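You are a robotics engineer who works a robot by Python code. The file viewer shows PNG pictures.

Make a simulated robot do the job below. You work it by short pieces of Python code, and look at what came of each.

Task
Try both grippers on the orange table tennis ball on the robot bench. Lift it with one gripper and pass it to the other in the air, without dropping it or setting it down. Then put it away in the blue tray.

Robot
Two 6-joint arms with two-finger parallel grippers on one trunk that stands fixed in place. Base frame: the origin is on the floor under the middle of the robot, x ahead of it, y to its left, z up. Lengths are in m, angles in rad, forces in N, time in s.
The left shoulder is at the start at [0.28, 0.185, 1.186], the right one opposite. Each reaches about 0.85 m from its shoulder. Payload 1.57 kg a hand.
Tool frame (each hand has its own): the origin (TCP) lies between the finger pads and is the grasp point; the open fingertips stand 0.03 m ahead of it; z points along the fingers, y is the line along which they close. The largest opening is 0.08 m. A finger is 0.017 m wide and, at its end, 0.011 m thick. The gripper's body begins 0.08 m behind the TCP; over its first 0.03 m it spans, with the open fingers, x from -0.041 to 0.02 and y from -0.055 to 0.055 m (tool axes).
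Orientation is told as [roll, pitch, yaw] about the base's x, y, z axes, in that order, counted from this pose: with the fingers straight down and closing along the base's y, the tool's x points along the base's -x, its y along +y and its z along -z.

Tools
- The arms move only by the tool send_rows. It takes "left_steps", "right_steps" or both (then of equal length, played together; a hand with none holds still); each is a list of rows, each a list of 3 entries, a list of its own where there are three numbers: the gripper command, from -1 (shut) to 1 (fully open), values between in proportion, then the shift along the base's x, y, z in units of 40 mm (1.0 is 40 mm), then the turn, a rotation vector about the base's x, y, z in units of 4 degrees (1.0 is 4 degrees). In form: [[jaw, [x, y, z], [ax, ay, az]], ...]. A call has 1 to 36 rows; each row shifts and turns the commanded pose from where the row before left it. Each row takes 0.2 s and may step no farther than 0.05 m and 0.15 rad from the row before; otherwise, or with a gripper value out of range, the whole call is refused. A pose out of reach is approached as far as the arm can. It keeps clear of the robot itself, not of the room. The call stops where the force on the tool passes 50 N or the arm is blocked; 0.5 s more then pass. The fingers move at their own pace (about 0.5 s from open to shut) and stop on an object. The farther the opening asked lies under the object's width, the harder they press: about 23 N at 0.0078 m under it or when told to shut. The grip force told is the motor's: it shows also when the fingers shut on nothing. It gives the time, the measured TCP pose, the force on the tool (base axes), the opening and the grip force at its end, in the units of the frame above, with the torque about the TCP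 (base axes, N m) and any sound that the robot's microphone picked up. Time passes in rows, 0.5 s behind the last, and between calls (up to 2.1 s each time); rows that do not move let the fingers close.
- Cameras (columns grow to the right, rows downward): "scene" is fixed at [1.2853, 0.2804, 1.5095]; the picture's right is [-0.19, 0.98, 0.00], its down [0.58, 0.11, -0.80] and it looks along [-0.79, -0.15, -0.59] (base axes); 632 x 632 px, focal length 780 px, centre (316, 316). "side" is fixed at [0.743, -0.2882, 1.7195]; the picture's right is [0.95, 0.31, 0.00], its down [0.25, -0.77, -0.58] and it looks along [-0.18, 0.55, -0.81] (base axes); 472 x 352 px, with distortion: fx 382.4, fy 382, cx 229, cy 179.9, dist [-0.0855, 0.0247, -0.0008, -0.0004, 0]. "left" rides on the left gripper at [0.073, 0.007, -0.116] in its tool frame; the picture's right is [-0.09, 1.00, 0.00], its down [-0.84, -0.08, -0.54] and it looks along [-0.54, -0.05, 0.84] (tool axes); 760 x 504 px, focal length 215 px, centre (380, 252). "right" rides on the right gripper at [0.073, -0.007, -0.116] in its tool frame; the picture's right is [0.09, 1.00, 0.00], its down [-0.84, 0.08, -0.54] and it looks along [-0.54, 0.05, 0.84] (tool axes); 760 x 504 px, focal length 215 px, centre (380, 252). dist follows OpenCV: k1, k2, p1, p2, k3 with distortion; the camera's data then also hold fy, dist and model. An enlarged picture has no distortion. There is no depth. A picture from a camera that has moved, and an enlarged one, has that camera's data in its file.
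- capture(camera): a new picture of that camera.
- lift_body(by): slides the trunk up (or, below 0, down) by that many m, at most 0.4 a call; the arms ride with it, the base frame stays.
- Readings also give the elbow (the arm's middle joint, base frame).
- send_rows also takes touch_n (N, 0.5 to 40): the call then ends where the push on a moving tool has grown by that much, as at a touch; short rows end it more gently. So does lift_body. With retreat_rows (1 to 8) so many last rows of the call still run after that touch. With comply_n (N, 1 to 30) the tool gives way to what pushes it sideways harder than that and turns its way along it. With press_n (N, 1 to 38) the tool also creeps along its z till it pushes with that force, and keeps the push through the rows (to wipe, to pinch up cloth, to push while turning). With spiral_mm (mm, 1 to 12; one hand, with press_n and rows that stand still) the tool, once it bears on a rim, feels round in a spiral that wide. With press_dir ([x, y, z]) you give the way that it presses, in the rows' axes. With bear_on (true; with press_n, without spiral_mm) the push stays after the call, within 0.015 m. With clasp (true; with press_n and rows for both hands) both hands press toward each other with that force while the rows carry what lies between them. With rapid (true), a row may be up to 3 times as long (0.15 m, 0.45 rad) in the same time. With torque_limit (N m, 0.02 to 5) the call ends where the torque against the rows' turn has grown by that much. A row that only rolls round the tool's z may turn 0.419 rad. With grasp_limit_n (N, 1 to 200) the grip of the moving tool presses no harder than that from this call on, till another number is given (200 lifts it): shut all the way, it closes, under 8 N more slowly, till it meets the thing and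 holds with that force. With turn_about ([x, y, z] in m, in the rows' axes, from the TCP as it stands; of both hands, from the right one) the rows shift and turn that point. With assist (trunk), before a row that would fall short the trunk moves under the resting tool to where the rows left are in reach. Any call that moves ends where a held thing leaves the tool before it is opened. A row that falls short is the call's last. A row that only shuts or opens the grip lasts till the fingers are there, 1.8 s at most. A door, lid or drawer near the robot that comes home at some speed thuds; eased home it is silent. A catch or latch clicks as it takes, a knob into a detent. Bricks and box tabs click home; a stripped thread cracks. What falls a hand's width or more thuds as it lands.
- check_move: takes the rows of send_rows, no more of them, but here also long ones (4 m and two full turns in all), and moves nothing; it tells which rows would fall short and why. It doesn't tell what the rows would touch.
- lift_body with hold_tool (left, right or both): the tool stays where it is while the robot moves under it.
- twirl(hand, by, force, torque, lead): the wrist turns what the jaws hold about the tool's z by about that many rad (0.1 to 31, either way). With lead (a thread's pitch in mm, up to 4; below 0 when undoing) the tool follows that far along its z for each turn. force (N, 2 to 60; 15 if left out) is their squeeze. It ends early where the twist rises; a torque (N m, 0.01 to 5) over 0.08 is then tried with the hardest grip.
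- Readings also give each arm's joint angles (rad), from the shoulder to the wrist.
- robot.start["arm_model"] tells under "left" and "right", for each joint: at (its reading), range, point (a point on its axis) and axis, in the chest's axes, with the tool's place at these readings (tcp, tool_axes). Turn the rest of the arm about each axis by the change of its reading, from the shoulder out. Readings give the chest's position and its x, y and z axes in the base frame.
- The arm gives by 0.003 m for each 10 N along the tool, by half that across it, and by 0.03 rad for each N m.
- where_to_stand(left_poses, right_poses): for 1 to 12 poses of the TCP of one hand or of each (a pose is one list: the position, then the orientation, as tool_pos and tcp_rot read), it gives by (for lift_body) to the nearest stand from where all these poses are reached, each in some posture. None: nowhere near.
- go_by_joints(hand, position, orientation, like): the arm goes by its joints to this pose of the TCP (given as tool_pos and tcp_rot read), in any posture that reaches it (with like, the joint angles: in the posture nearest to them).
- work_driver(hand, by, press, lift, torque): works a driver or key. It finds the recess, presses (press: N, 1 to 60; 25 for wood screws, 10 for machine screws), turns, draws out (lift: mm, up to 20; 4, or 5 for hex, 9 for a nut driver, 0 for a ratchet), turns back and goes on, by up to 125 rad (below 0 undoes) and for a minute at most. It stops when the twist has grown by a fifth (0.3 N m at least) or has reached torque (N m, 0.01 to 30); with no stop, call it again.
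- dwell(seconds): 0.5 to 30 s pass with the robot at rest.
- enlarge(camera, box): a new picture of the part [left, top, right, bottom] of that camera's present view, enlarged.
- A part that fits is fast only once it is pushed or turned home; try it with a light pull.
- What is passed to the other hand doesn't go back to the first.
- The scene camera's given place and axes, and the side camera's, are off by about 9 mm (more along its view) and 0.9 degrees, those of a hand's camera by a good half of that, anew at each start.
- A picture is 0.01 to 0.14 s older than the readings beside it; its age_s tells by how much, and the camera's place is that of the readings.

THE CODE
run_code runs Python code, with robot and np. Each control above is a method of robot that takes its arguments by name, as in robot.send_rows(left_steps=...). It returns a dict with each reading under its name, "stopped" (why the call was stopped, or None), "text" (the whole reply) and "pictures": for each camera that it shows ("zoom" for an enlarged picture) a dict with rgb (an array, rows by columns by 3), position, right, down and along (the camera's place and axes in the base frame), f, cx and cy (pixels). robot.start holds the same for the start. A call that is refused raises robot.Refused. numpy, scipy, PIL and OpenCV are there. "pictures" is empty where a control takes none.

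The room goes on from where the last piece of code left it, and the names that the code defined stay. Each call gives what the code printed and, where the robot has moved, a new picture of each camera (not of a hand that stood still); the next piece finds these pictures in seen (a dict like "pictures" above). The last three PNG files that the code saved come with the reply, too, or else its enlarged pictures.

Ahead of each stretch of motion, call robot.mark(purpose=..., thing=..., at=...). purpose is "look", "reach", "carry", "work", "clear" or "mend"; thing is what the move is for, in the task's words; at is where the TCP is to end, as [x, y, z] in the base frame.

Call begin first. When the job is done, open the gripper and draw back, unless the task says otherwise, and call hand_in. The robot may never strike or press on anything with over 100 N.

Request:
begin()

```text
The code runs in /workdir/runs/start0.
time_s: 0.0
left_tool_pos: [0.459, 0.3992, 1.1912]
left_tcp_rot: [-0.002, -0.001, -0.002]
left_ft_force: [0.3, -0.3, 0.4]
left_ft_torque: [0.0, -0.02, 0.03]
left_opening: 0.0798
left_grip_force: 0.1
left_joint angles: [0.876, -0.094, 0.0, 2.136, 0.0, 1.1, -0.876]
left_elbow: [0.285, 0.191, 1.5169]
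right_tool_pos: [0.6072, -0.1053, 1.2145]
right_tcp_rot: [-0.001, -0.001, 0.0]
right_ft_force: [0.2, -0.2, -0.3]
right_ft_torque: [-0.02, 0.0, -0.03]
right_opening: 0.0797
right_grip_force: 0.1
right_joint angles: [-0.239, 0.051, 0.0, 1.89, 0.0, 1.201, 0.239]
right_elbow: [0.3335, -0.1741, 1.5089]
trunk travel left (down, up): [-0.781, 0.209]
chest position: [0.2806, 0.0005, 1.1861]
chest axes: [[1.0, 0.0, -0.0001], [0.0, 1.0, 0.0], [0.0001, 0.0, 1.0]]
at 0 s; pictures: scene, right, left, side
```

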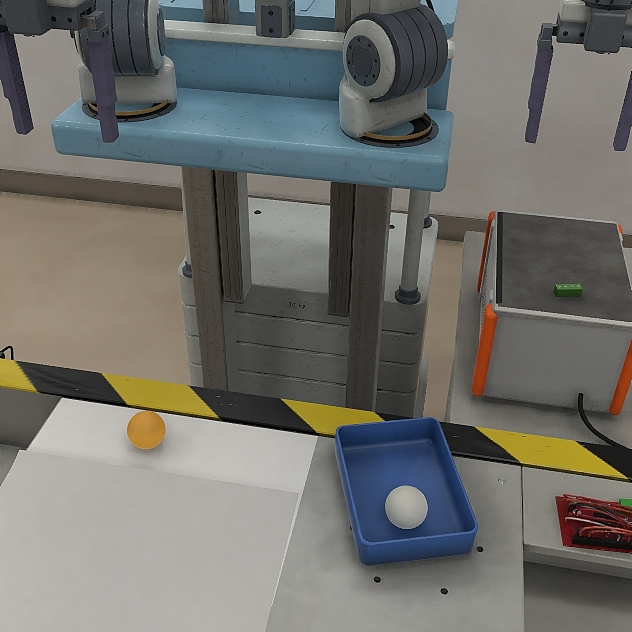

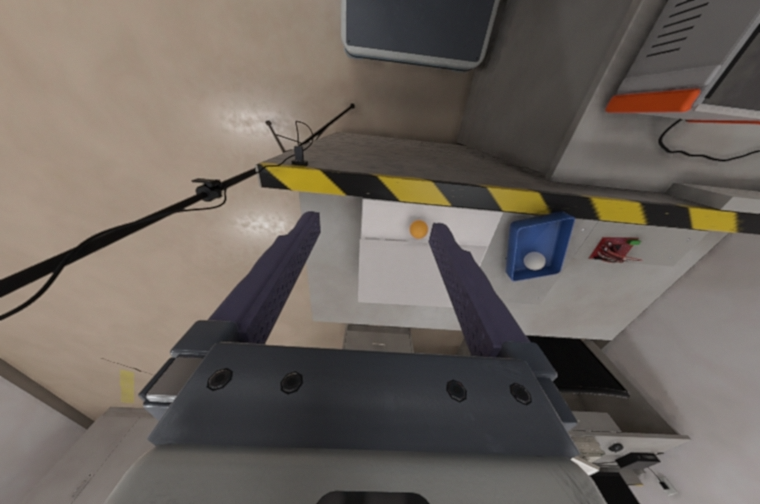

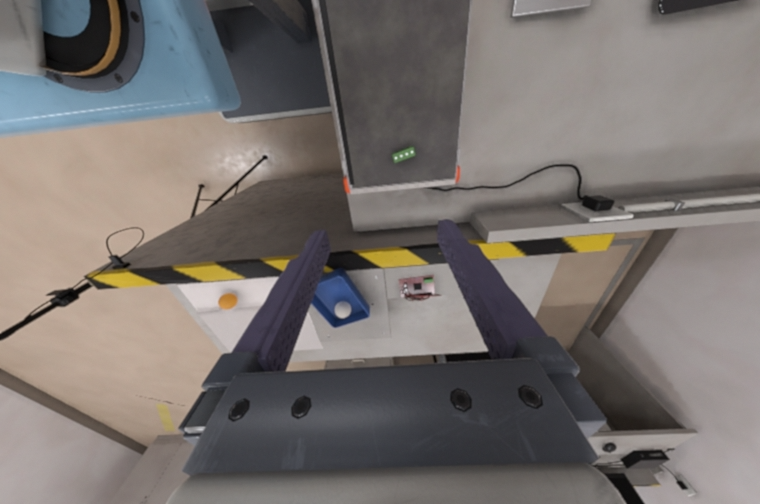

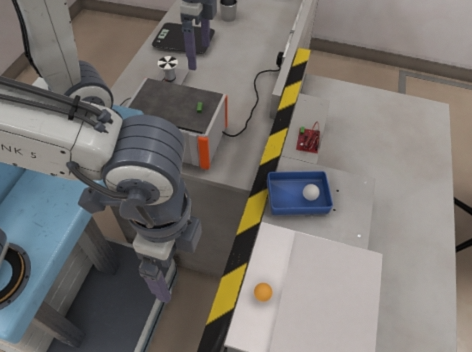

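```python
import json
S=robot.start
print(S.keys())
for k,p in S['pictures'].items():
    print(k,{a:(b if a!='rgb' else b.shape) for a,b in p.items()})
print(json.dumps(S['arm_model'],default=str))
from PIL import Image
z1=robot.enlarge(camera='scene',box=[90,370,210,490])
z2=robot.enlarge(camera='scene',box=[310,400,500,590])
z3=robot.enlarge(camera='side',box=[210,150,390,330])
print({a:(b if a!='rgb' else b.shape) for a,b in z1['pictures']['zoom'].items()})
```

```text
dict_keys(['stopped', 'text', 'time_s', 'left_tool_pos', 'left_tcp_rot', 'left_ft_force', 'left_ft_torque', 'left_opening', 'left_grip_force', 'left_joint angles', 'left_elbow', 'right_tool_pos', 'right_tcp_rot', 'right_ft_force', 'right_ft_torque', 'right_opening', 'right_grip_force', 'right_joint angles', 'right_elbow', 'trunk travel left (down, up)', 'chest position', 'chest axes', 'pictures', 'arm_model'])
scene {'position': array([1.2853, 0.2804, 1.5095]), 'right': array([-0.1853,  0.9827,  0.    ]), 'down': array([ 0.5835,  0.11  , -0.8046]), 'along': array([-0.7907, -0.1491, -0.5938]), 'f': 779.6, 'cx': 316.0, 'cy': 316.0, 'age_s': 0.065, 'rgb': (632, 632, 3)}
right {'position': array([ 0.5362, -0.1133,  1.3309]), 'right': array([-9.120e-02,  9.958e-01, -3.000e-04]), 'down': array([0.8365, 0.0767, 0.5425]), 'along': array([ 0.5403,  0.0492, -0.8401]), 'f': 214.8, 'cx': 380.0, 'cy': 252.0, 'age_s': 0.052, 'rgb': (504, 760, 3)}
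left {'position': array([0.3858, 0.408 , 1.3077]), 'right': array([0.091 , 0.9958, 0.0017]), 'down': array([ 0.8376, -0.0774,  0.5407]), 'along': array([ 0.5387, -0.0477, -0.8412]), 'f': 214.8, 'cx': 380.0, 'cy': 252.0, 'age_s': 0.033, 'rgb': (504, 760, 3)}
side {'position': array([ 0.743 , -0.2882,  1.7195]), 'right': array([0.9508, 0.3097, 0.    ]), 'down': array([ 0.2517, -0.7727, -0.5827]), 'along': array([-0.1805,  0.554 , -0.8127]), 'f': 382.4, 'cx': 229.0, 'cy': 179.9, 'fy': 382.0, 'dist': array([-0.0855,  0.0247, -0.0008, -0.0004,  0.    ]), 'model': 'radial', 'age_s': 0.063, 'rgb': (352, 472, 3)}
{"left": {"at": [0.87598, -0.09442, 0.0, 2.13698, 0.0, 1.09886, -0.87598], "range": [[-1.95477, 1.95477], [-0.31416, 2.70526], [0.0, 0.0], [0.03491, 2.56563], [-2.86234, 2.86234], [-2.00713, 2.00713], [-3.00197, 3.00197]], "point": [[-0.0001, 0.185, -0.0999], [-0.0001, 0.185, 0.0001], [-0.006, 0.1778, 0.0983], [0.0027, 0.1883, 0.3306], [0.0662, 0.2645, 0.3198], [0.1792, 0.4001, 0.2298], [0.1792, 0.4001, 0.1598]], "axis": [[-0.0001, 0.0, 1.0], [-0.7681, 0.6403, 0.0], [0.0, 0.0, 0.0], [-0.7681, 0.6403, 0.0], [-0.5704, -0.6842, 0.4545], [-0.7681, 0.6403, -0.0001], [-0.0001, 0.0, 1.0]], "slides": [false, false, false, false, false, false, false], "tcp": [0.1792, 0.4001, 0.0048], "tool_axes": [[-1.0, 0.0001, -0.0001], [0.0001, 1.0, 0.0], [0.0001, 0.0, -1.0]]}, "right": {"at": [-0.23894, 0.05131, 0.0, 1.89019, 0.0, 1.20009, 0.23894], "range": [[-1.95477, 1.95477], [-0.31416, 2.70526], [0.0, 0.0], [0.03491, 2.56563], [-2.86234, 2.86234], [-2.00713, 2.00713], [-3.00197, 3.00197]], "point": [[-0.0001, -0.185, -0.0999], [-0.0001, -0.185, 0.0001], [0.0048, -0.1838, 0.0986], [0.0507, -0.1727, 0.3265], [0.1476, -0.149, 0.3258], [0.3271, -0.1053, 0.254], [0.3271, -0.1053, 0.184]], "axis":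 [[0.0001, 0.0, -1.0], [-0.2367, 0.9716, 0.0], [0.0, 0.0, 0.0], [-0.2367, 0.9716, 0.0], [0.9056, 0.2206, -0.3621], [-0.2367, 0.9716, 0.0], [0.0002, 0.0, -1.0]], "slides": [false, false, false, false, false, false, false], "tcp": [0.3271, -0.1053, 0.029], "tool_axes": [[-1.0, -0.0001, -0.0002], [-0.0001, 1.0, 0.0], [0.0002, 0.0, -1.0]]}}
{'position': array([1.2853, 0.2804, 1.5095]), 'right': array([-0.1853,  0.9827,  0.    ]), 'down': array([ 0.5835,  0.11  , -0.8046]), 'along': array([-0.7907, -0.1491, -0.5938]), 'f': 4105.7, 'cx': 1190.3, 'cy': -284.4, 'age_s': 0.065, 'rgb': (632, 632, 3)}
at 0 s; pictures: 002_zoom.png, 003_zoom.png, 004_zoom.png
```

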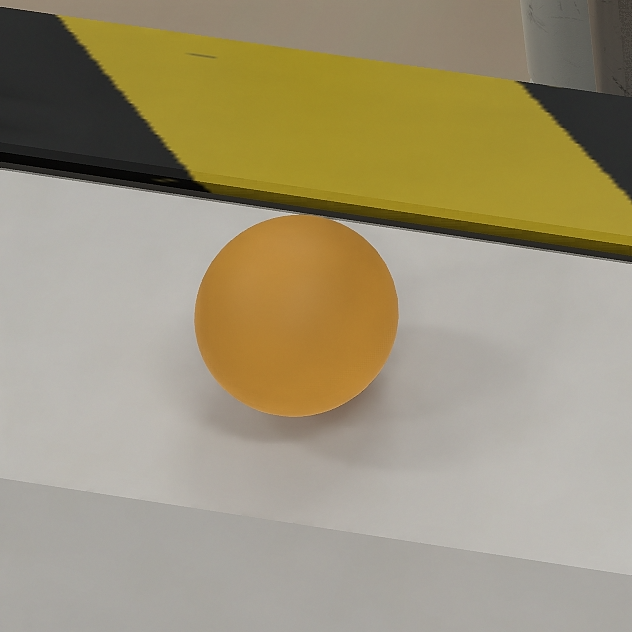

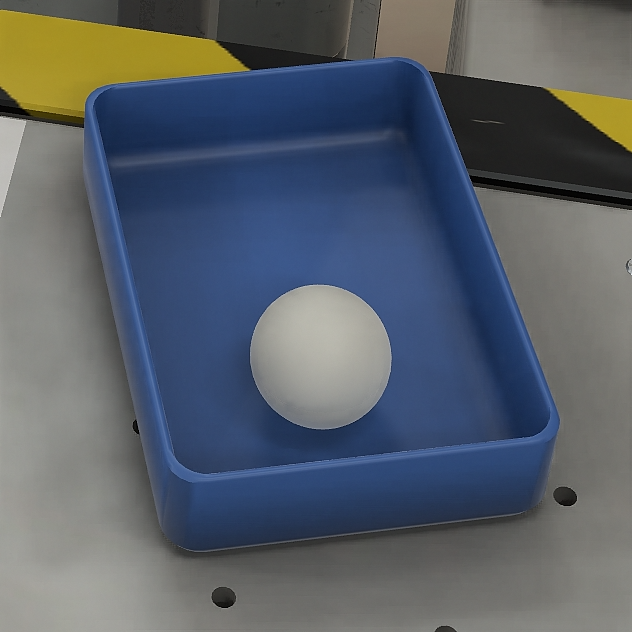

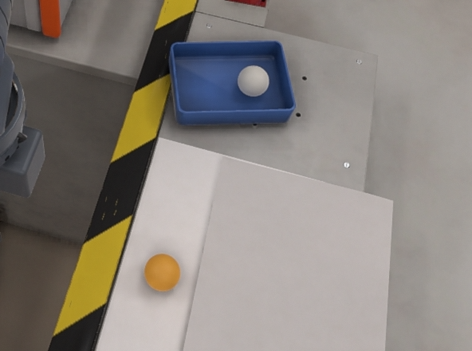

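```python
import cv2
from scipy.spatial.transform import Rotation as Rot
def ray(p,u,v):
    if 'dist' in p and p['dist'] is not None:
        K=np.array([[p['f'],0,p['cx']],[0,p.get('fy',p['f']),p['cy']],[0,0,1]])
        x,y=cv2.undistortPoints(np.array([[[u,v]]],float),K,np.array(p['dist'])).ravel()
    else:
        x=(u-p['cx'])/p['f']; y=(v-p['cy'])/p.get('fy',p['f'])
    d=np.array(p['along'])+x*np.array(p['right'])+y*np.array(p['down'])
    return np.array(p['position']),d/np.linalg.norm(d)
def proj(p,X):
    d=np.array(X)-p['position']; c=np.array([d@p['right'],d@p['down'],d@p['along']])
    x,y=c[:2]/c[2]
    if 'dist' in p:
        k1,k2,p1,p2,k3=p['dist']; r2=x*x+y*y; s=1+k1*r2+k2*r2*r2
        x,y=x*s+2*p1*x*y+p2*(r2+2*x*x),y*s+p1*(r2+2*y*y)+2*p2*x*y
    return np.array([p['cx']+p['f']*x,p['cy']+p.get('fy',p['f'])*y])
def tri(rays):
    A=np.zeros((3,3));b=np.zeros(3)
    for o,d in rays:
        M=np.eye(3)-np.outer(d,d);A+=M;b+=M@o
    X=np.linalg.solve(A,b)
    return X,[round(float(np.linalg.norm(np.cross(X-o,d))),4) for o,d in rays]
def onz(r,z):
    o,d=r; return o+d*(z-o[2])/d[2]
def orange_mask(rgb):
    h=cv2.cvtColor(np.ascontiguousarray(rgb),cv2.COLOR_RGB2HSV)
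    return ((h[...,0]>=9)&(h[...,0]<=21)&(h[...,1]>110)&(h[...,2]>70)).astype(np.uint8)
def sphere_fit(p,pts,R=0.02):
    D=np.array([ray(p,u,v)[1] for u,v in pts])
    a=np.linalg.lstsq(D,np.ones(len(D)),rcond=None)[0]
    n=a/np.linalg.norm(a); c=1/np.linalg.norm(a)
    dist=R/np.sqrt(1-c*c)
    return n,dist
def ball_from(p,near=None):
    m=orange_mask(p['rgb'])
    cs,_=cv2.findContours(m,cv2.RETR_EXTERNAL,cv2.CHAIN_APPROX_NONE)
    if near is None: c=max(cs,key=cv2.contourArea)
    else: c=min([c for c in cs if len(c)>20],key=lambda c:np.linalg.norm(c[:,0].mean(0)-near))
    pts=c[:,0].astype(float)+0.5
    ce=pts.mean(0); pts+= (pts-ce)/np.linalg.norm(pts-ce,axis=1)[:,None]*0.5
    n,dist=sphere_fit(p,pts)
    return (np.array(p['position']),n),dist,ce
P=S['pictures']
zr=robot.enlarge(camera='right',box=[373,200,463,260])['pictures']['zoom']
zl=robot.enlarge(camera='left',box=[183,270,273,330])['pictures']['zoom']
zs=robot.enlarge(camera='side',box=[223,262,303,322])['pictures']['zoom']
zc=z1['pictures']['zoom']
rs=[]
for n,p in [('scene',zc),('side',zs),('right',zr),('left',zl)]:
    r,d,ce=ball_from(p,near=np.array(p['rgb'].shape[1::-1])/2); rs.append(r); print(n,ce,d,r[0]+r[1]*d)
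print(tri(rs)); print(tri(rs[:2])); print(tri(rs[2:]))
```

```text
scene [296.76048951 316.27797203] 0.8517039203164702 [ 0.73734093 -0.00531672  0.92340583]
side [235.2752443  174.23289902] 0.8499918377462603 [ 0.72645696 -0.0015982   0.91945509]
right [387.20627803 247.39237668] 0.4705453966452089 [ 0.73707938 -0.01148783  0.91774781]
left [379.94055944 262.46503497] 0.6670204261148288 [ 0.74251749 -0.00385263  0.92293215]
(array([ 0.73463066, -0.00594976,  0.92319356]), [0.0018, 0.0086, 0.0067, 0.0076])
(array([ 0.72931842, -0.00493887,  0.91903039]), [0.0043, 0.0043])
(array([ 0.74243202, -0.00943058,  0.91674558]), [0.0046, 0.0046])
at 0 s; pictures: 005_zoom.png, 006_zoom.png, 007_zoom.png
```

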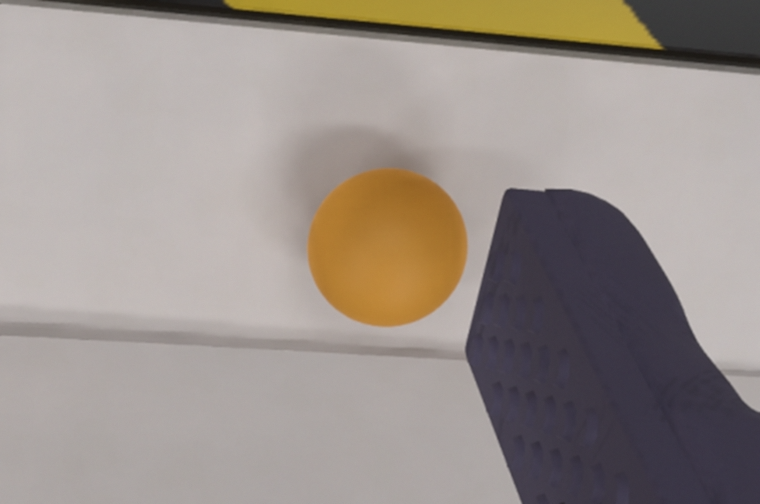

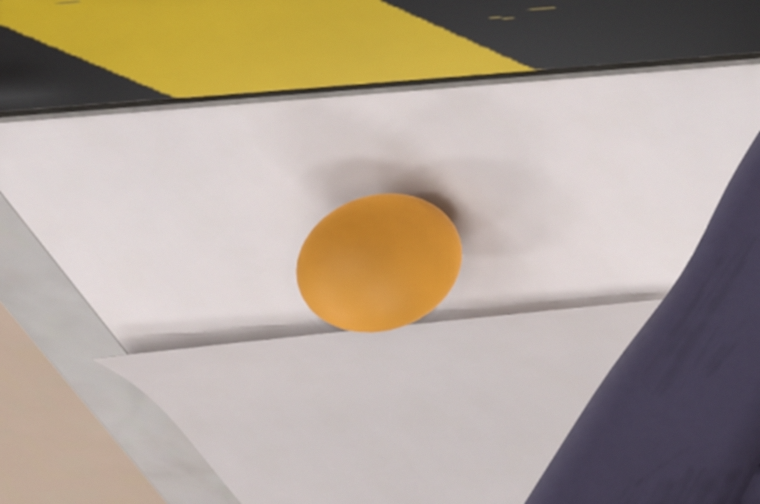

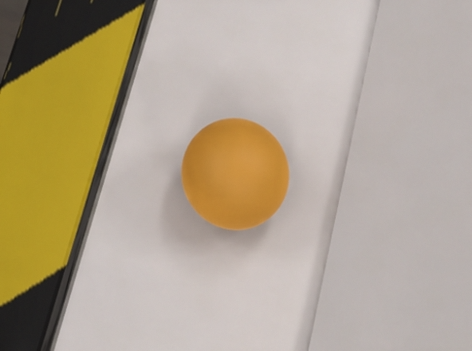

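```python
zt=z2['pictures']['zoom']
zst=robot.enlarge(camera='side',box=[260,162,340,222])['pictures']['zoom']
zrt=robot.enlarge(camera='right',box=[480,205,600,285])['pictures']['zoom']
zrs=robot.enlarge(camera='right',box=[340,160,520,280])['pictures']['zoom']
```

```text
at 0 s; pictures: 008_zoom.png, 009_zoom.png, 010_zoom.png
```

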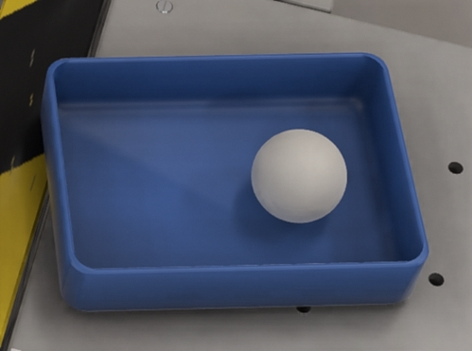

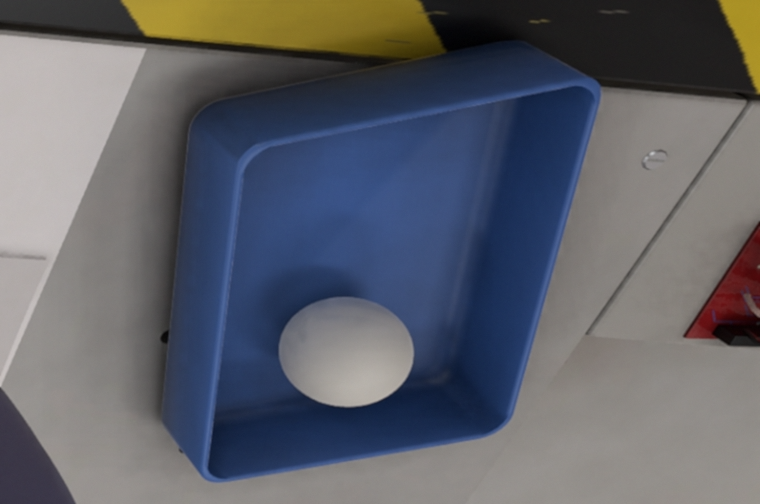

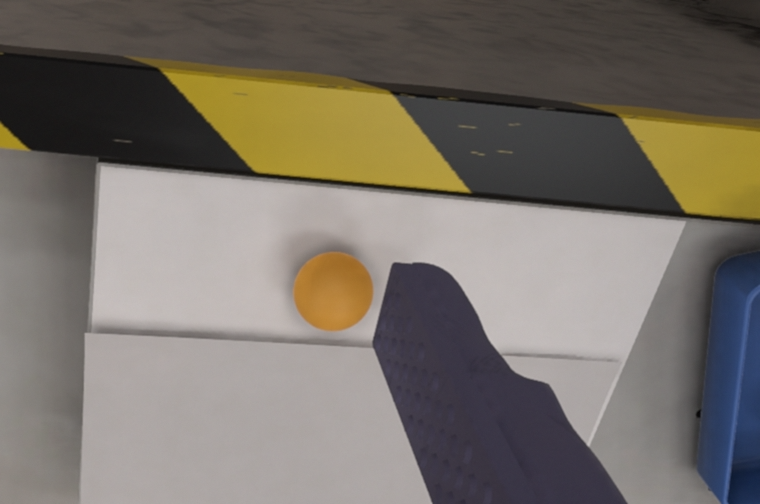

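```python
pts={
 'rim near-right(-y)':[(zt,90,91),(zst,74,269),(zrt,242,152)],
 'rim near-left':[(zt,422,62),(zst,52,62),(zrt,595,84)],
 'rim far-left':[(zt,555,438),(zst,381,57),(zrt,506,427)],
 'rim far-right':[(zt,176,476),(zst,424,260),(zrt,207,477)],
 'white':[(zt,321,357),(zst,299,175.5),(zrt,346,351)],
 'stripe a':[(P['scene'],101.5,373),(P['side'],205,323),(zrs,162,70)],
 'stripe b':[(P['scene'],129,405.5),(P['side'],233,307),(zrs,254,172)],
 'stripe c':[(P['scene'],219,418),(P['side'],247,263),(zrs,470,192)],
 'sheet corner':[(P['scene'],318,436),(P['side'],261,222),(zrs,686,222)],
 'sheet2 corner':[(P['scene'],298,493),(P['side'],296,232),(zrs,617,361)],
 'sheet2 corner r':[(P['scene'],20,450),(zrs,85,333)],
 'sheet corner r':[(P['scene'],62,398),(zrs,100,163)],
}
T={}
for k,v in pts.items():
    X,e=tri([ray(*a) for a in v]); T[k]=X; print(k,X.round(4),e)
```

```text
rim near-right(-y) [0.7031 0.1928 0.9349] [0.0033, 0.0104, 0.0084]
rim near-left [0.669  0.2945 0.9335] [0.0034, 0.0116, 0.0091]
rim far-left [0.8062 0.3418 0.932 ] [0.0056, 0.012, 0.0071]
rim far-right [0.8398 0.241  0.9334] [0.0049, 0.0114, 0.0073]
white [0.7837 0.275  0.9231] [0.0045, 0.0115, 0.0078]
stripe a [ 0.6347 -0.1029  0.905 ] [0.0035, 0.0075, 0.0062]
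stripe b [ 0.6794 -0.0522  0.9016] [0.0034, 0.0078, 0.0076]
stripe c [0.6796 0.055  0.9009] [0.0028, 0.008, 0.0068]
sheet corner [0.684  0.1691 0.8992] [0.0035, 0.0102, 0.0079]
sheet2 corner [0.7692 0.1649 0.9012] [0.0029, 0.0095, 0.0076]
sheet2 corner r [ 0.7768 -0.1351  0.9086] [0.0022, 0.0022]
sheet corner r [ 0.6855 -0.1323  0.9007] [0.002, 0.002]
at 0 s; pictures: none, as the robot has not moved
```

```python
R0=np.diag([-1.,1,-1])
def Rtool(rpy): return Rot.from_euler('xyz',rpy).as_matrix()@R0
def rpy_of(R): return Rot.from_matrix(R@R0.T).as_euler('xyz')
def pose(st,h): return np.array(st[h+'_tool_pos']),Rtool(st[h+'_tcp_rot'])
def overlay(p,st,hands,name,extra=[]):
    im=np.ascontiguousarray(p['rgb']).copy()
    im=(255*(im/255.)**0.6).astype(np.uint8)
    for h in hands:
        t,R=pose(st,h); o=st[h+'_opening']/2
        for s in(-1,1):
            q=[proj(p,t+R@np.array([x,s*o,z])) for x,z in[(-.0085,-.03),(-.0085,.03),(.0085,.03),(.0085,-.03)]]
            cv2.polylines(im,[np.int32(np.round(np.array(q)*16))],False,(0,255,0),1,cv2.LINE_AA,4)
    for X in extra:
        cv2.drawMarker(im,tuple(int(a) for a in proj(p,X)),(255,0,0),cv2.MARKER_CROSS,12,1)
    Image.fromarray(im).save(name)
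FZ={}
for h in('right','left'):
    FZ[h]=robot.enlarge(camera=h,box=[270,185,490,331])['pictures']['zoom']
    overlay(FZ[h],S,[h],h+'_f.png')
zf=robot.enlarge(camera='scene',box=[0,0,160,160])['pictures']['zoom']
overlay(zf,S,['right'],'sc_f.png')
```

```text
at 0 s; pictures: right_f.png, left_f.png, sc_f.png
```

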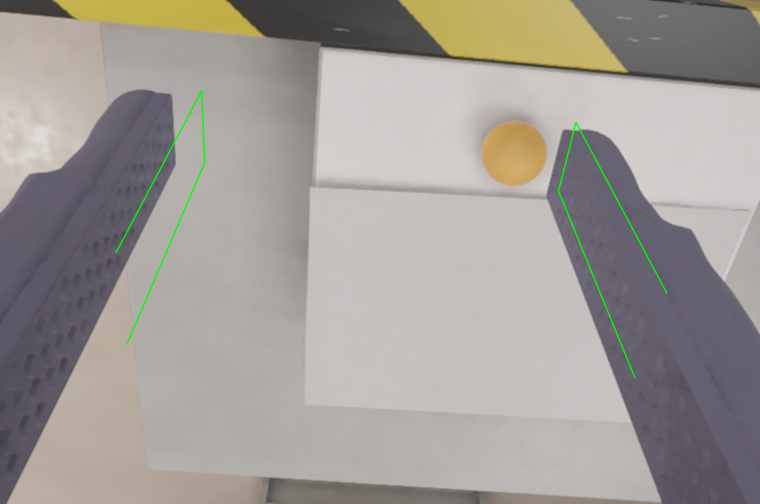

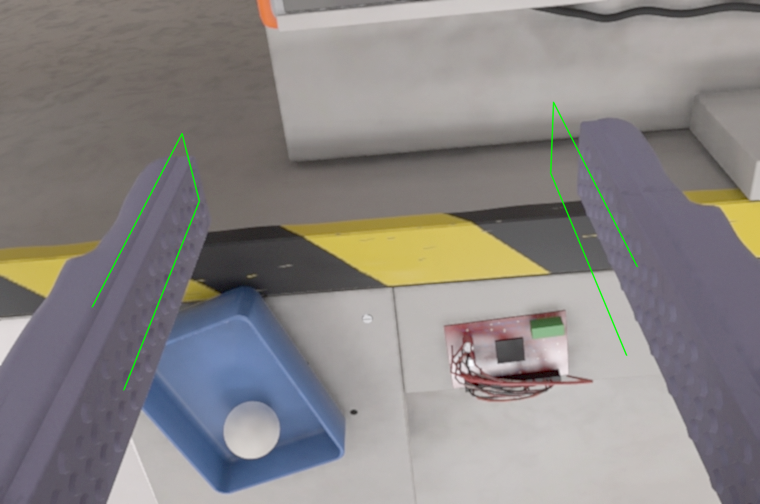

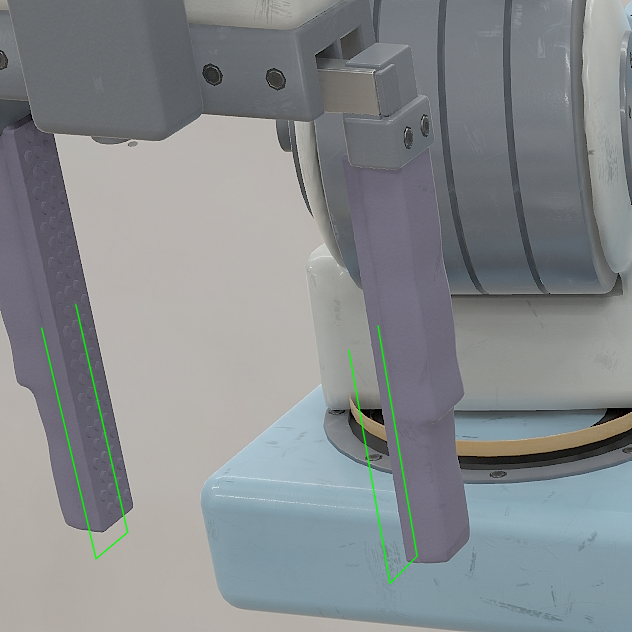

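```python
zfl=robot.enlarge(camera='scene',box=[502,50,632,180])['pictures']['zoom']
zsl=robot.enlarge(camera='side',box=[160,20,240,80])['pictures']['zoom']
zsr=robot.enlarge(camera='side',box=[120,250,200,310])['pictures']['zoom']
```

```text
at 0 s; pictures: 014_zoom.png, 015_zoom.png, 016_zoom.png
```

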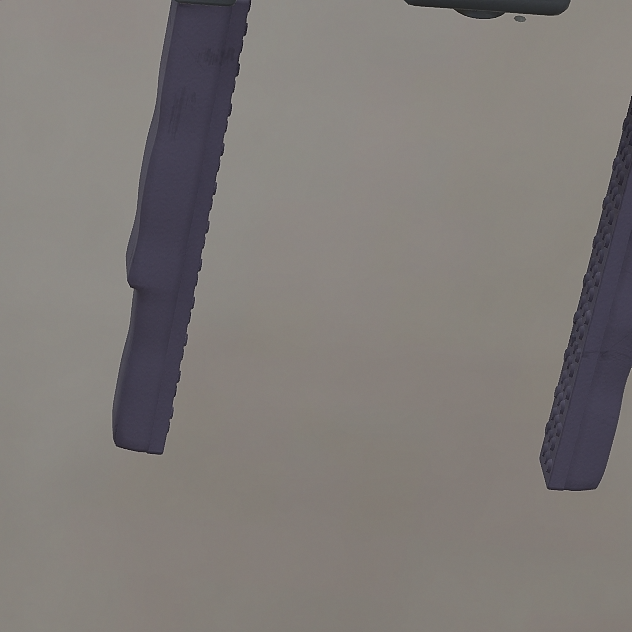

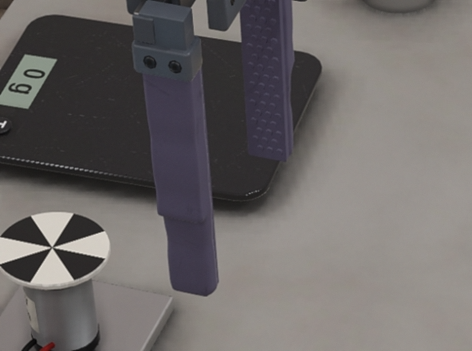

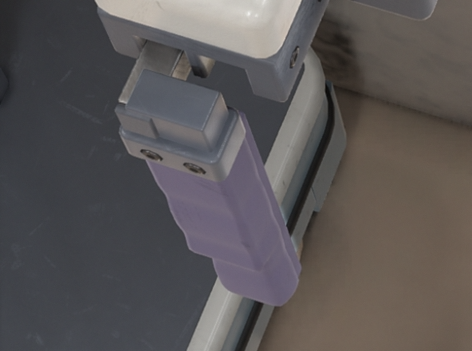

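```python
TZ={}
TZ['right']=robot.enlarge(camera='right',box=[300,185,456,288])['pictures']['zoom']
TZ['left']=robot.enlarge(camera='left',box=[305,190,461,293])['pictures']['zoom']
zlt=robot.enlarge(camera='left',box=[280,245,430,345])['pictures']['zoom']
for h in TZ: Image.fromarray((255*(TZ[h]['rgb']/255.)**0.6).astype(np.uint8)).save('t_'+h+'.png')
Image.fromarray(zlt['rgb']).save('t_zlt.png')
```

```text
at 0 s; pictures: t_right.png, t_left.png, t_zlt.png
```

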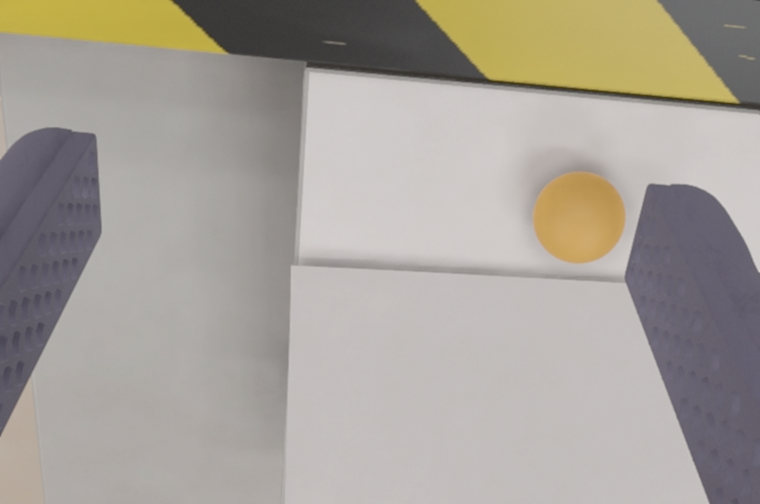

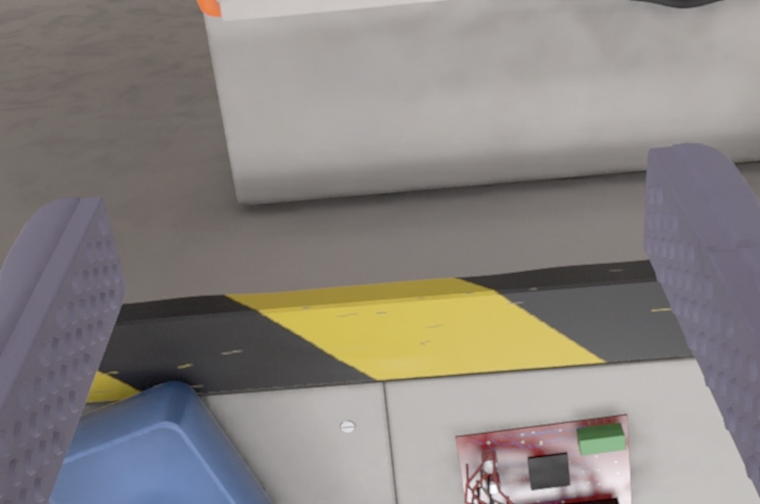

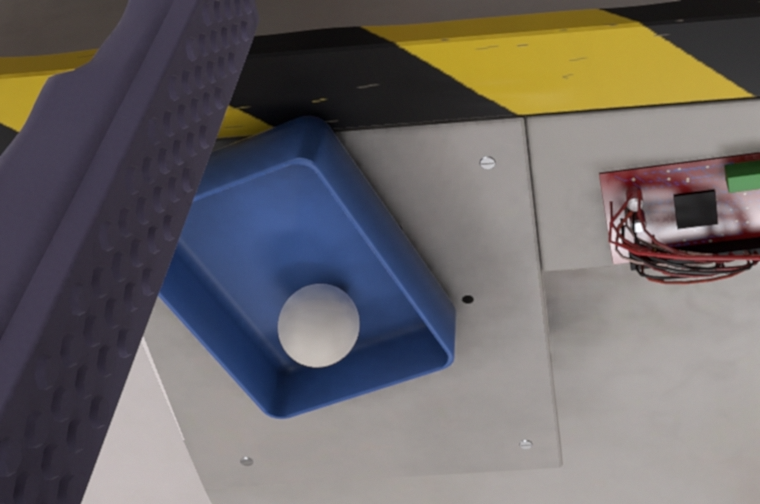

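```python
from scipy.optimize import least_squares
CAMS=['scene','side','right','left']
def corr(p,c):
    q={k:v for k,v in p.items()}
    B=np.array([p['right'],p['down'],p['along']]).T
    q['position']=np.array(p['position'])+B@c[:3]
    B2=B@Rot.from_rotvec(c[3:]).as_matrix()
    q['right'],q['down'],q['along']=B2.T
    return q
# (cam, pic, state, hand, sx, sy, u, v, sigma px)
FO=[('right',TZ['right'],S,'right',1,-1,96,135,2),('right',TZ['right'],S,'right',-1,-1,101,231,2),('right',TZ['right'],S,'right',1,1,648,184,2),('right',TZ['right'],S,'right',-1,1,625,278,2),
('left',TZ['left'],S,'left',1,-1,102,197,2),('left',TZ['left'],S,'left',-1,-1,125,291,3),('left',TZ['left'],S,'left',1,1,648,149,2),('left',TZ['left'],S,'left',-1,1,644,245,3),
('scene',zf,S,'right',-1,-1,104,531,3),('scene',zf,S,'right',1,-1,132,509,3),('scene',zf,S,'right',-1,1,408,561,3),
('scene',zfl,S,'left',-1,-1,163,454,3),('scene',zfl,S,'left',-1,1,548,488,3),('scene',zfl,S,'left',1,1,540,459,3),
('side',zsl,S,'left',1,1,247,154,2),('side',zsl,S,'left',-1,1,286,161,2)]
PO={
 'white':[('scene',zt,321,357,1.5),('side',zst,299,175.5,1.5),('right',zrt,345.5,351,2),('left',zlt,318.5,325,1.5)],
 'hole1':[('scene',zt,565.5,496,1.5),('side',zst,456,168,1.5),('left',zlt,468,299.5,1.5)],
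 'screw':[('scene',P['scene'],502.5,481.5,1),('side',zst,164,6,2),('right',zrt,655,159.5,1.5),('left',zlt,487.5,163,1.5)],
 'r1':[('scene',zt,91,91,4),('side',zst,76,268,4),('right',zrt,243,152,4)],
 'r2':[('scene',zt,420,63,4),('side',zst,53,63,4),('right',zrt,594,85,4),('left',zlt,305,160,4)],
 'r3':[('scene',zt,552,435,4),('side',zst,379,58,4),('right',zrt,505,426,4),('left',zlt,451,363,4)],
 'r4':[('scene',zt,178,474,4),('side',zst,423,259,4),('right',zrt,208,476,4),('left',zlt,277,416,4)],
 'sb':[('scene',P['scene'],129,405.5,1.5),('side',P['side'],233,307,1.5),('right',zrs,254,172,2)],
 'sc':[('scene',P['scene'],219,418,1.5),('side',P['side'],247,263,1.5),('right',zrs,470,192,2)],
 'sh':[('scene',P['scene'],318,436,1),('side',P['side'],261,222,1),('right',zrs,686,222,2)],
 'sh2':[('scene',P['scene'],20,450,1),('right',zrs,85,333,2),('left',zl,92,359,4)],
 'sh3':[('scene',P['scene'],62,398,1),('right',zrs,100,163,2)],
}
BO={'ball0':[]}
for n,p in [('scene',zc),('side',zs),('right',zr),('left',zl)]:
    r,d,ce=ball_from(p,near=np.array(p['rgb'].shape[1::-1])/2)
    B=np.array([p['right'],p['down'],p['along']])
    BO['ball0'].append((n,p,B@r[1],d))
def bundle(verbose=True):
    names=list(PO)+list(BO)
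    x0=[np.zeros(24),[0.0085,0.001,0.03,1.0]]
    for k in PO: x0.append(tri([ray(p,u,v) for _,p,u,v,_ in PO[k]])[0])
    for k in BO:
        n,p,dv,d=BO[k][0]; x0.append(p['position']+np.array([p['right'],p['down'],p['along']]).T@dv*d)
    x0=np.concatenate(x0)
    def res(x):
        C={c:x[6*i:6*i+6] for i,c in enumerate(CAMS)}; w,g,zt_,sc=x[24:28]; X=dict(zip(names,x[28:].reshape(-1,3)))
        r=[]
        for c in CAMS:
            s=1 if c in('scene','side') else .55
            r+=list(C[c][:3]/(s*np.array([.005,.005,.008])))+list(C[c][3:]/(s*.009))
        r+=[(w-.0085)/.0005,(g-.001)/.001,(zt_-.03)/.001,(sc-1)/.01]
        for c,p,st,h,sx,sy,u,v,sg in FO:
            t,R=pose(st,h); r+=list((proj(corr(p,C[c]),t+R@[sx*w,sy*(st[h+'_opening']/2+g),zt_])-[u,v])/sg)
        for k in PO:
            for c,p,u,v,sg in PO[k]: r+=list((proj(corr(p,C[c]),X[k])-[u,v])/sg)
        for k in BO:
            for c,p,dv,d in BO[k]:
                q=corr(p,C[c]); e=np.array([q['right'],q['down'],q['along']])@(X[k]-q['position']); L=np.linalg.norm(e)
                r+=list((e-dv*L)/.0005)+[(L/(d*sc)-1)/.007]
        return np.array(r)
    o=least_squares(res,x0,x_scale=0.01,loss='soft_l1')
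    x=o.x; sd=np.sqrt(np.diag(np.linalg.inv(o.jac.T@o.jac)))
    C={c:x[6*i:6*i+6] for i,c in enumerate(CAMS)}; X=dict(zip(names,x[28:].reshape(-1,3)))
    if verbose:
        print('rms',np.sqrt(np.mean(o.fun**2)),'max',np.abs(o.fun).max(),'finger',x[24:28].round(4))
        for c in CAMS: print(c,C[c].round(4))
        for i,k in enumerate(names): print(k,X[k].round(4),sd[28+3*i:31+3*i].round(4))
    return C,X
C,X=bundle()
```

```text
rms 7.033160858632434 max 68.95692566163218 finger [0.0081 0.0011 0.0294 0.9941]
scene [-0.0022 -0.0009  0.0082 -0.0003 -0.0012 -0.016 ]
side [ 0.0007  0.0042  0.0058 -0.0045  0.0102  0.0071]
right [ 0.0036 -0.0009  0.0022  0.0009  0.0051 -0.0031]
left [-0.004  -0.0036  0.0019  0.0047 -0.0013  0.005 ]
white [0.7855 0.2728 0.9245] [0.001  0.0008 0.0017]
hole1 [0.801  0.3449 0.9005] [0.0013 0.0009 0.002 ]
screw [0.7105 0.3652 0.9   ] [0.0011 0.0008 0.0018]
r1 [0.7061 0.1918 0.9357] [0.0012 0.0012 0.002 ]
r2 [0.6725 0.2905 0.936 ] [0.0012 0.0011 0.0019]
r3 [0.8071 0.3374 0.9345] [0.0014 0.0012 0.0021]
r4 [0.8407 0.2402 0.9337] [0.0013 0.0012 0.002 ]
sb [ 0.6831 -0.0521  0.8983] [0.0014 0.0014 0.0025]
sc [0.6827 0.0554 0.8998] [0.0013 0.0011 0.0023]
sh [0.6874 0.1684 0.9002] [0.0013 0.001  0.002 ]
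sh2 [ 0.7776 -0.1309  0.9063] [0.0013 0.0011 0.0019]
sh3 [ 0.6864 -0.1289  0.8979] [0.0013 0.0011 0.0022]
ball0 [ 0.7346 -0.0065  0.9189] [0.001  0.0007 0.0016]
at 0 s; pictures: none, as the robot has not moved
```

```python
for k in PO:
    print(k,[(c,(proj(corr(p,C[c]),X[k])-[u,v]).round(1).tolist()) for c,p,u,v,sg in PO[k]])
for c,p,st,h,sx,sy,u,v,sg in FO:
    t,R=pose(st,h); print(c,h,sx,sy,(proj(corr(p,C[c]),t+R@[sx*.0081,sy*(st[h+'_opening']/2+.0011),.0294])-[u,v]).round(1))
for c,p,dv,d in BO['ball0']:
    q=corr(p,C[c]); print(c,q['position']+np.array([q['right'],q['down'],q['along']]).T@dv*d)
```

```text
white [('scene', [0.0, -0.6]), ('side', [0.7, 0.2]), ('right', [-0.4, 0.1]), ('left', [0.5, -0.5])]
hole1 [('scene', [-0.3, 1.5]), ('side', [-103.4, -81.1]), ('left', [-0.9, 1.0])]
screw [('scene', [0.1, -0.7]), ('side', [1.9, 0.1]), ('right', [-0.2, -0.2]), ('left', [0.1, -0.3])]
r1 [('scene', [-1.3, 0.6]), ('side', [0.4, 1.5]), ('right', [2.5, -0.3])]
r2 [('scene', [-2.4, 0.2]), ('side', [1.7, 0.6]), ('right', [1.4, -1.5]), ('left', [1.6, 0.6])]
r3 [('scene', [2.0, -2.4]), ('side', [0.2, -0.1]), ('right', [-4.8, 1.9]), ('left', [0.9, -2.1])]
r4 [('scene', [2.2, 0.0]), ('side', [-0.4, 1.2]), ('right', [-0.4, 0.7]), ('left', [-2.3, 0.1])]
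sb [('scene', [-2.0, -0.0]), ('side', [0.3, 1.2]), ('right', [1.6, -0.4])]
sc [('scene', [-0.4, 0.1]), ('side', [0.1, -0.0]), ('right', [0.3, -0.1])]
sh [('scene', [-0.2, 0.0]), ('side', [0.7, -0.2]), ('right', [0.2, -0.5])]
sh2 [('scene', [-0.4, -0.2]), ('right', [0.5, 0.1]), ('left', [0.5, -0.8])]
sh3 [('scene', [0.4, 0.0]), ('right', [-0.7, 0.3])]
right right 1 -1 [-0.2 -0.3]
right right -1 -1 [0.6 2.2]
right right 1 1 [-0.1 -0.4]
right right -1 1 [-0.6 -1.2]
left left 1 -1 [-0.1  0.5]
left left -1 -1 [ 0.  -2.7]
left left 1 1 [0.4 0.4]
left left -1 1 [-0.9 -0.1]
scene right -1 -1 [0.  1.4]
scene right 1 -1 [ 2.9 -1.6]
scene right -1 1 [0.6 1.6]
scene left -1 -1 [-1.8 -1.4]
scene left -1 1 [0.4 0.6]
scene left 1 1 [ 0.6 -0.7]
side left 1 1 [1.7 0.4]
side left -1 1 [-0.7  0.6]
scene [ 0.73253464 -0.00755027  0.91690082]
side [ 0.73471972 -0.00372177  0.91140817]
right [ 0.73619714 -0.00578762  0.91540964]
left [ 0.73644643 -0.00849012  0.9169069 ]
at 0 s; pictures: none, as the robot has not moved
```

```python
PO['hole1']=[PO['hole1'][0],PO['hole1'][2]]
C,X=bundle()
from math import comb
def path_rows(ctrl,Ra,Rb,n,jaw,rot_span=(0,1),jaw_end=None):
    ctrl=np.array(ctrl,float); m=len(ctrl)-1
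    u=np.linspace(0,1,400)
    B=sum(comb(m,i)*(u**i*(1-u)**(m-i))[:,None]*ctrl[i] for i in range(m+1))
    L=np.r_[0,np.cumsum(np.linalg.norm(np.diff(B,axis=0),axis=1))]
    t=np.linspace(0,1,n+1); ease=lambda t:0.25*t+0.75*(3*t*t-2*t**3)
    s=ease(t)*L[-1]
    Pp=np.array([np.interp(s,L,B[:,i]) for i in range(3)]).T
    rv=Rot.from_matrix(Rb@Ra.T).as_rotvec()
    a=ease(np.clip((t-rot_span[0])/(rot_span[1]-rot_span[0]),0,1))
    rows=[]
    for i in range(n):
        d=Pp[i+1]-Pp[i]; r=rv*(a[i+1]-a[i])
        assert np.linalg.norm(d)<0.0495 and np.linalg.norm(r)<0.149,(i,d,r)
        j=jaw if jaw_end is None else jaw+(jaw_end-jaw)*t[i+1]
        rows.append([float(j),(d/0.04).tolist(),(r/np.radians(4)).tolist()])
    return rows
ball=X['ball0']
G=ball+[0,0,0.0155]
H=np.array([0.70,0.09,1.06])   # ball centre at the handover
a=np.radians(50)
RR=Rot.from_euler('x',a).as_matrix()@R0
RL=Rot.from_euler('x',-a).as_matrix()@Rot.from_euler('z',np.pi/2).as_matrix()@R0
tR,R_R=pose(S,'right'); tL,R_L=pose(S,'left')
pre=G+[0,0,0.055]
rows1=path_rows([tR,[pre[0]-0.02,pre[1]-0.015,1.15],pre+[0,0,0.07],pre],R_R,R0,11,1)
HR=H-RR[:,2]*0.0155
rows2=path_rows([pre,HR],R0,RR,12,1)
print(robot.check_move(right_steps=rows1+rows2)['text'])
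HL=H-RL[:,2]*0.0155
rowsL=path_rows([tL,HL-RL[:,2]*0.15,HL],R_L,RL,18,1)
TR=np.array([0.722,0.253,0.94]); RT=Rtool([0,0,np.radians(19)])
rowsL2=path_rows([HL,TR+[0,0,0.15],TR],RL,RT,17,1)
print(robot.check_move(left_steps=rowsL+rowsL2)['text'])
print(robot.where_to_stand(right_poses=[list(G)+[0,0,0],list(HR)+list(rpy_of(RR))],left_poses=[list(HL)+list(rpy_of(RL)),list(TR)+list(rpy_of(RT))])['text'])
```

```text
rms 0.48282581619421533 max 1.8187405423403167 finger [0.0081 0.0012 0.0295 0.995 ]
scene [-0.0015 -0.0012  0.0081 -0.0008 -0.002  -0.0164]
side [-0.0006  0.0023  0.0052 -0.0067  0.0116  0.0077]
right [ 0.0036 -0.0008  0.0021  0.0015  0.0048 -0.0034]
left [-0.004  -0.0033  0.0018  0.0063 -0.0011  0.0043]
white [0.7854 0.2729 0.9241] [0.001  0.0008 0.0017]
hole1 [0.8    0.3454 0.8998] [0.0012 0.0009 0.0019]
screw [0.7104 0.3654 0.8995] [0.0011 0.0008 0.0018]
r1 [0.706  0.1918 0.9354] [0.0013 0.0012 0.002 ]
r2 [0.6724 0.2906 0.9356] [0.0012 0.0011 0.0018]
r3 [0.8071 0.3377 0.9341] [0.0014 0.0012 0.0021]
r4 [0.8406 0.2403 0.9333] [0.0013 0.0012 0.002 ]
sb [ 0.683  -0.0522  0.8979] [0.0014 0.0014 0.0024]
sc [0.6826 0.0554 0.8994] [0.0013 0.0011 0.0023]
sh [0.6873 0.1685 0.8998] [0.0013 0.001  0.0019]
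sh2 [ 0.7776 -0.131   0.9058] [0.0013 0.0011 0.0019]
sh3 [ 0.6863 -0.1291  0.8975] [0.0014 0.0011 0.0021]
ball0 [ 0.7345 -0.0065  0.9185] [0.001  0.0007 0.0015]
every row is in reach
every row is in reach
by: 0.0
at 0 s; pictures: scene, side
```

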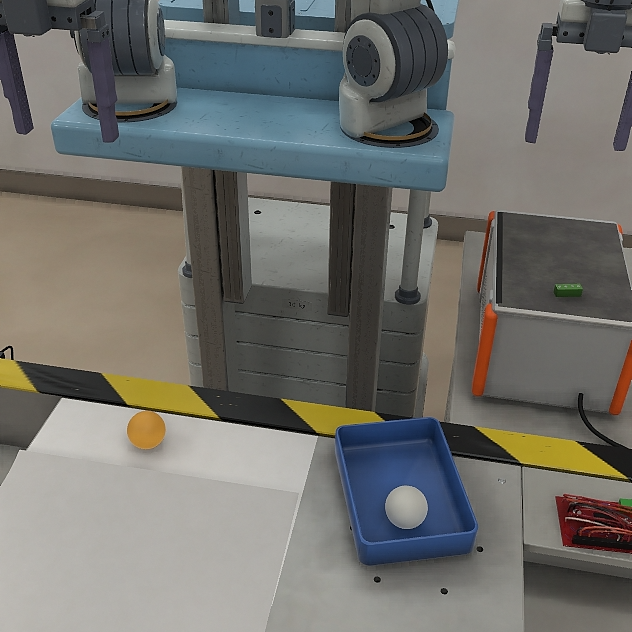

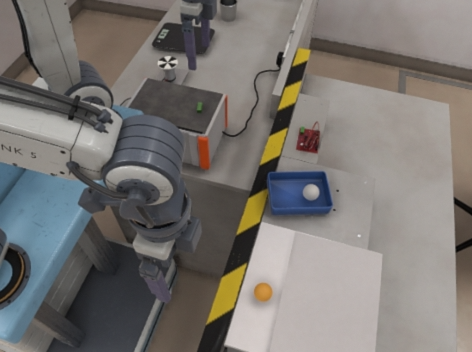

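```python
robot.mark(purpose='reach',thing='orange table tennis ball',at=G.tolist())
st=robot.send_rows(right_steps=rows1); print(st['text'])
def zoom_on(cam,Xp,half):
    p=robot.capture(camera=cam)['pictures'][cam]
    u,v=proj(corr(p,C[cam]),Xp); h,w=p['rgb'].shape[:2]; hw=half*w/h
    l=int(np.clip(u-hw,0,w-2*hw)); t=int(np.clip(v-half,0,h-2*half))
    return robot.enlarge(camera=cam,box=[l,t,l+int(2*hw),t+int(2*half)])['pictures']['zoom']
z=zoom_on('right',ball,55)
r,d,ce=ball_from(corr(z,C['right']),near=proj(corr(z,C['right']),ball)); print(r[0]+r[1]*d,d,ce)
overlay(corr(z,C['right']),st,['right'],'o.png',[ball])
```

```text
time_s: 2.7
left_tool_pos: [0.4592, 0.3993, 1.191]
left_tcp_rot: [-0.002, -0.001, -0.002]
left_ft_force: [-0.6, -1.0, -1.2]
left_ft_torque: [-0.02, -0.01, -0.02]
left_opening: 0.0798
left_grip_force: 0.1
left_joint angles: [0.876, -0.094, 0.0, 2.136, 0.0, 1.098, -0.876]
left_elbow: [0.285, 0.191, 1.5169]
right_tool_pos: [0.7354, -0.0064, 0.9897]
right_tcp_rot: [-0.001, 0.001, 0.0]
right_ft_force: [0.2, -0.2, 0.1]
right_ft_torque: [-0.02, 0.02, -0.01]
right_opening: 0.0797
right_grip_force: 0.1
right_joint angles: [-0.374, 0.78, 0.0, 1.567, 0.0, 0.794, 0.374]
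right_elbow: [0.5187, -0.0932, 1.3955]
right joints allow a turn about the tool's z of: [2.618, -3.316]
trunk travel left (down, up): [-0.781, 0.209]
chest position: [0.2806, 0.0006, 1.1861]
chest axes: [[1.0, 0.0, -0.0001], [0.0, 1.0, -0.0001], [0.0001, 0.0001, 1.0]]
[ 0.73408618 -0.00529363  0.91575693] 0.20003273067251198 [391.05190311 246.11937716]
at 3 s; pictures: scene, right, side, o.png
```

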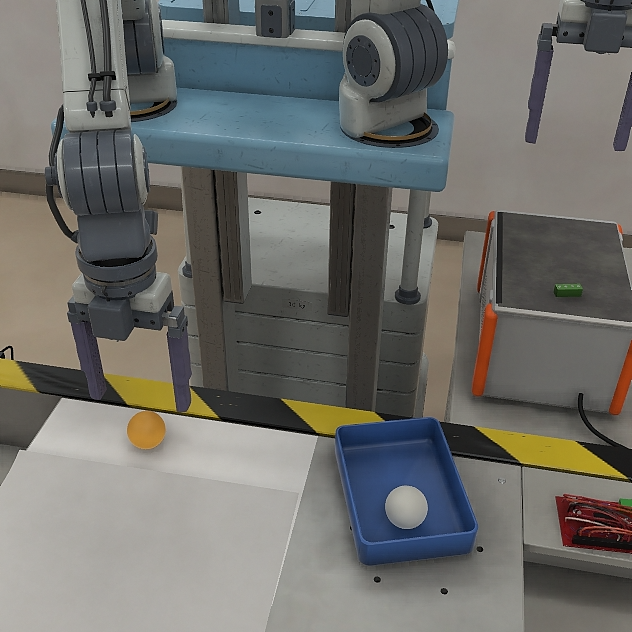

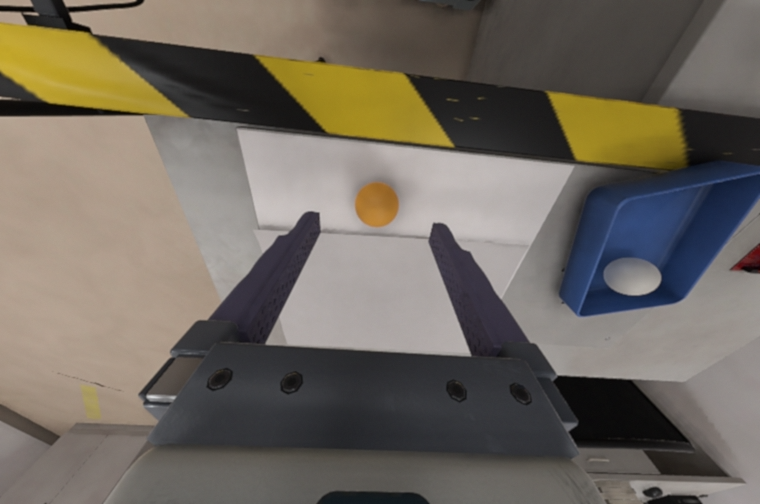

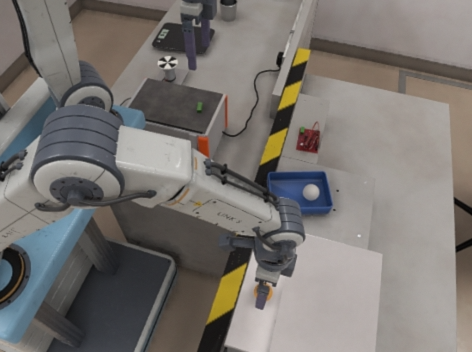

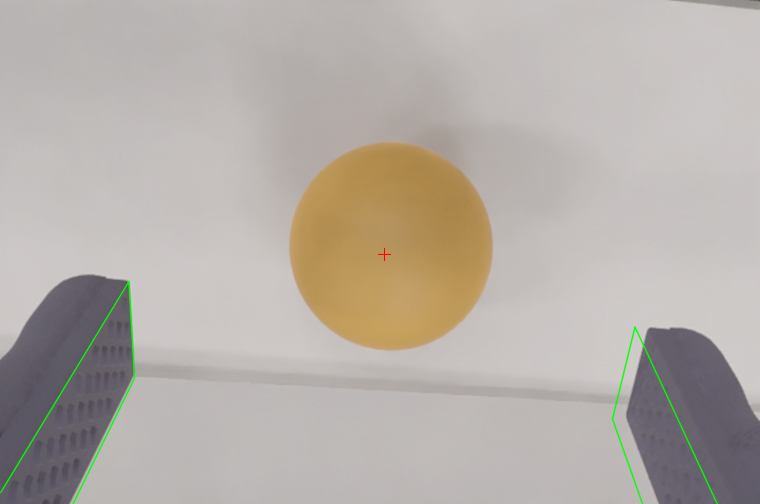

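```python
st_pre=st
G=np.array([0.7338,-0.0062,0.9325])
t,R=pose(st,'right')
rows=path_rows([t,G],R0,R0,4,1,jaw_end=0.55)+[[-1,[0,0,0],[0,0,0]]]
st=robot.send_rows(right_steps=rows,grasp_limit_n=8); print(st['text'])
z=zoom_on('right',ball,55)
overlay(corr(z,C['right']),st,['right'],'o.png',[ball])
z=zoom_on('scene',ball,60); Image.fromarray(z['rgb']).save('o2.png')
```

```text
time_s: 5.9
left_tool_pos: [0.4591, 0.3993, 1.191]
left_tcp_rot: [-0.002, -0.001, -0.002]
left_ft_force: [0.2, -0.9, 0.8]
left_ft_torque: [0.0, -0.01, 0.01]
left_opening: 0.0798
left_grip_force: 0.1
left_joint angles: [0.876, -0.094, 0.0, 2.136, 0.0, 1.098, -0.876]
left_elbow: [0.285, 0.191, 1.5169]
right_tool_pos: [0.7352, -0.0055, 0.9311]
right_tcp_rot: [0.0, 0.003, -0.001]
right_ft_force: [-0.2, -0.2, -0.5]
right_ft_torque: [0.03, 0.03, 0.0]
right_opening: 0.039
right_grip_force: 6.8
right_joint angles: [-0.375, 0.901, 0.0, 1.569, 0.0, 0.677, 0.375]
right_elbow: [0.5407, -0.0851, 1.362]
right joints allow a turn about the tool's z of: [2.618, -3.316]
trunk travel left (down, up): [-0.781, 0.209]
chest position: [0.2806, 0.0006, 1.1861]
chest axes: [[1.0, 0.0, -0.0001], [0.0, 1.0, 0.0], [0.0001, 0.0, 1.0]]
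at 6 s; pictures: scene, right, side, o.png, o2.png
```

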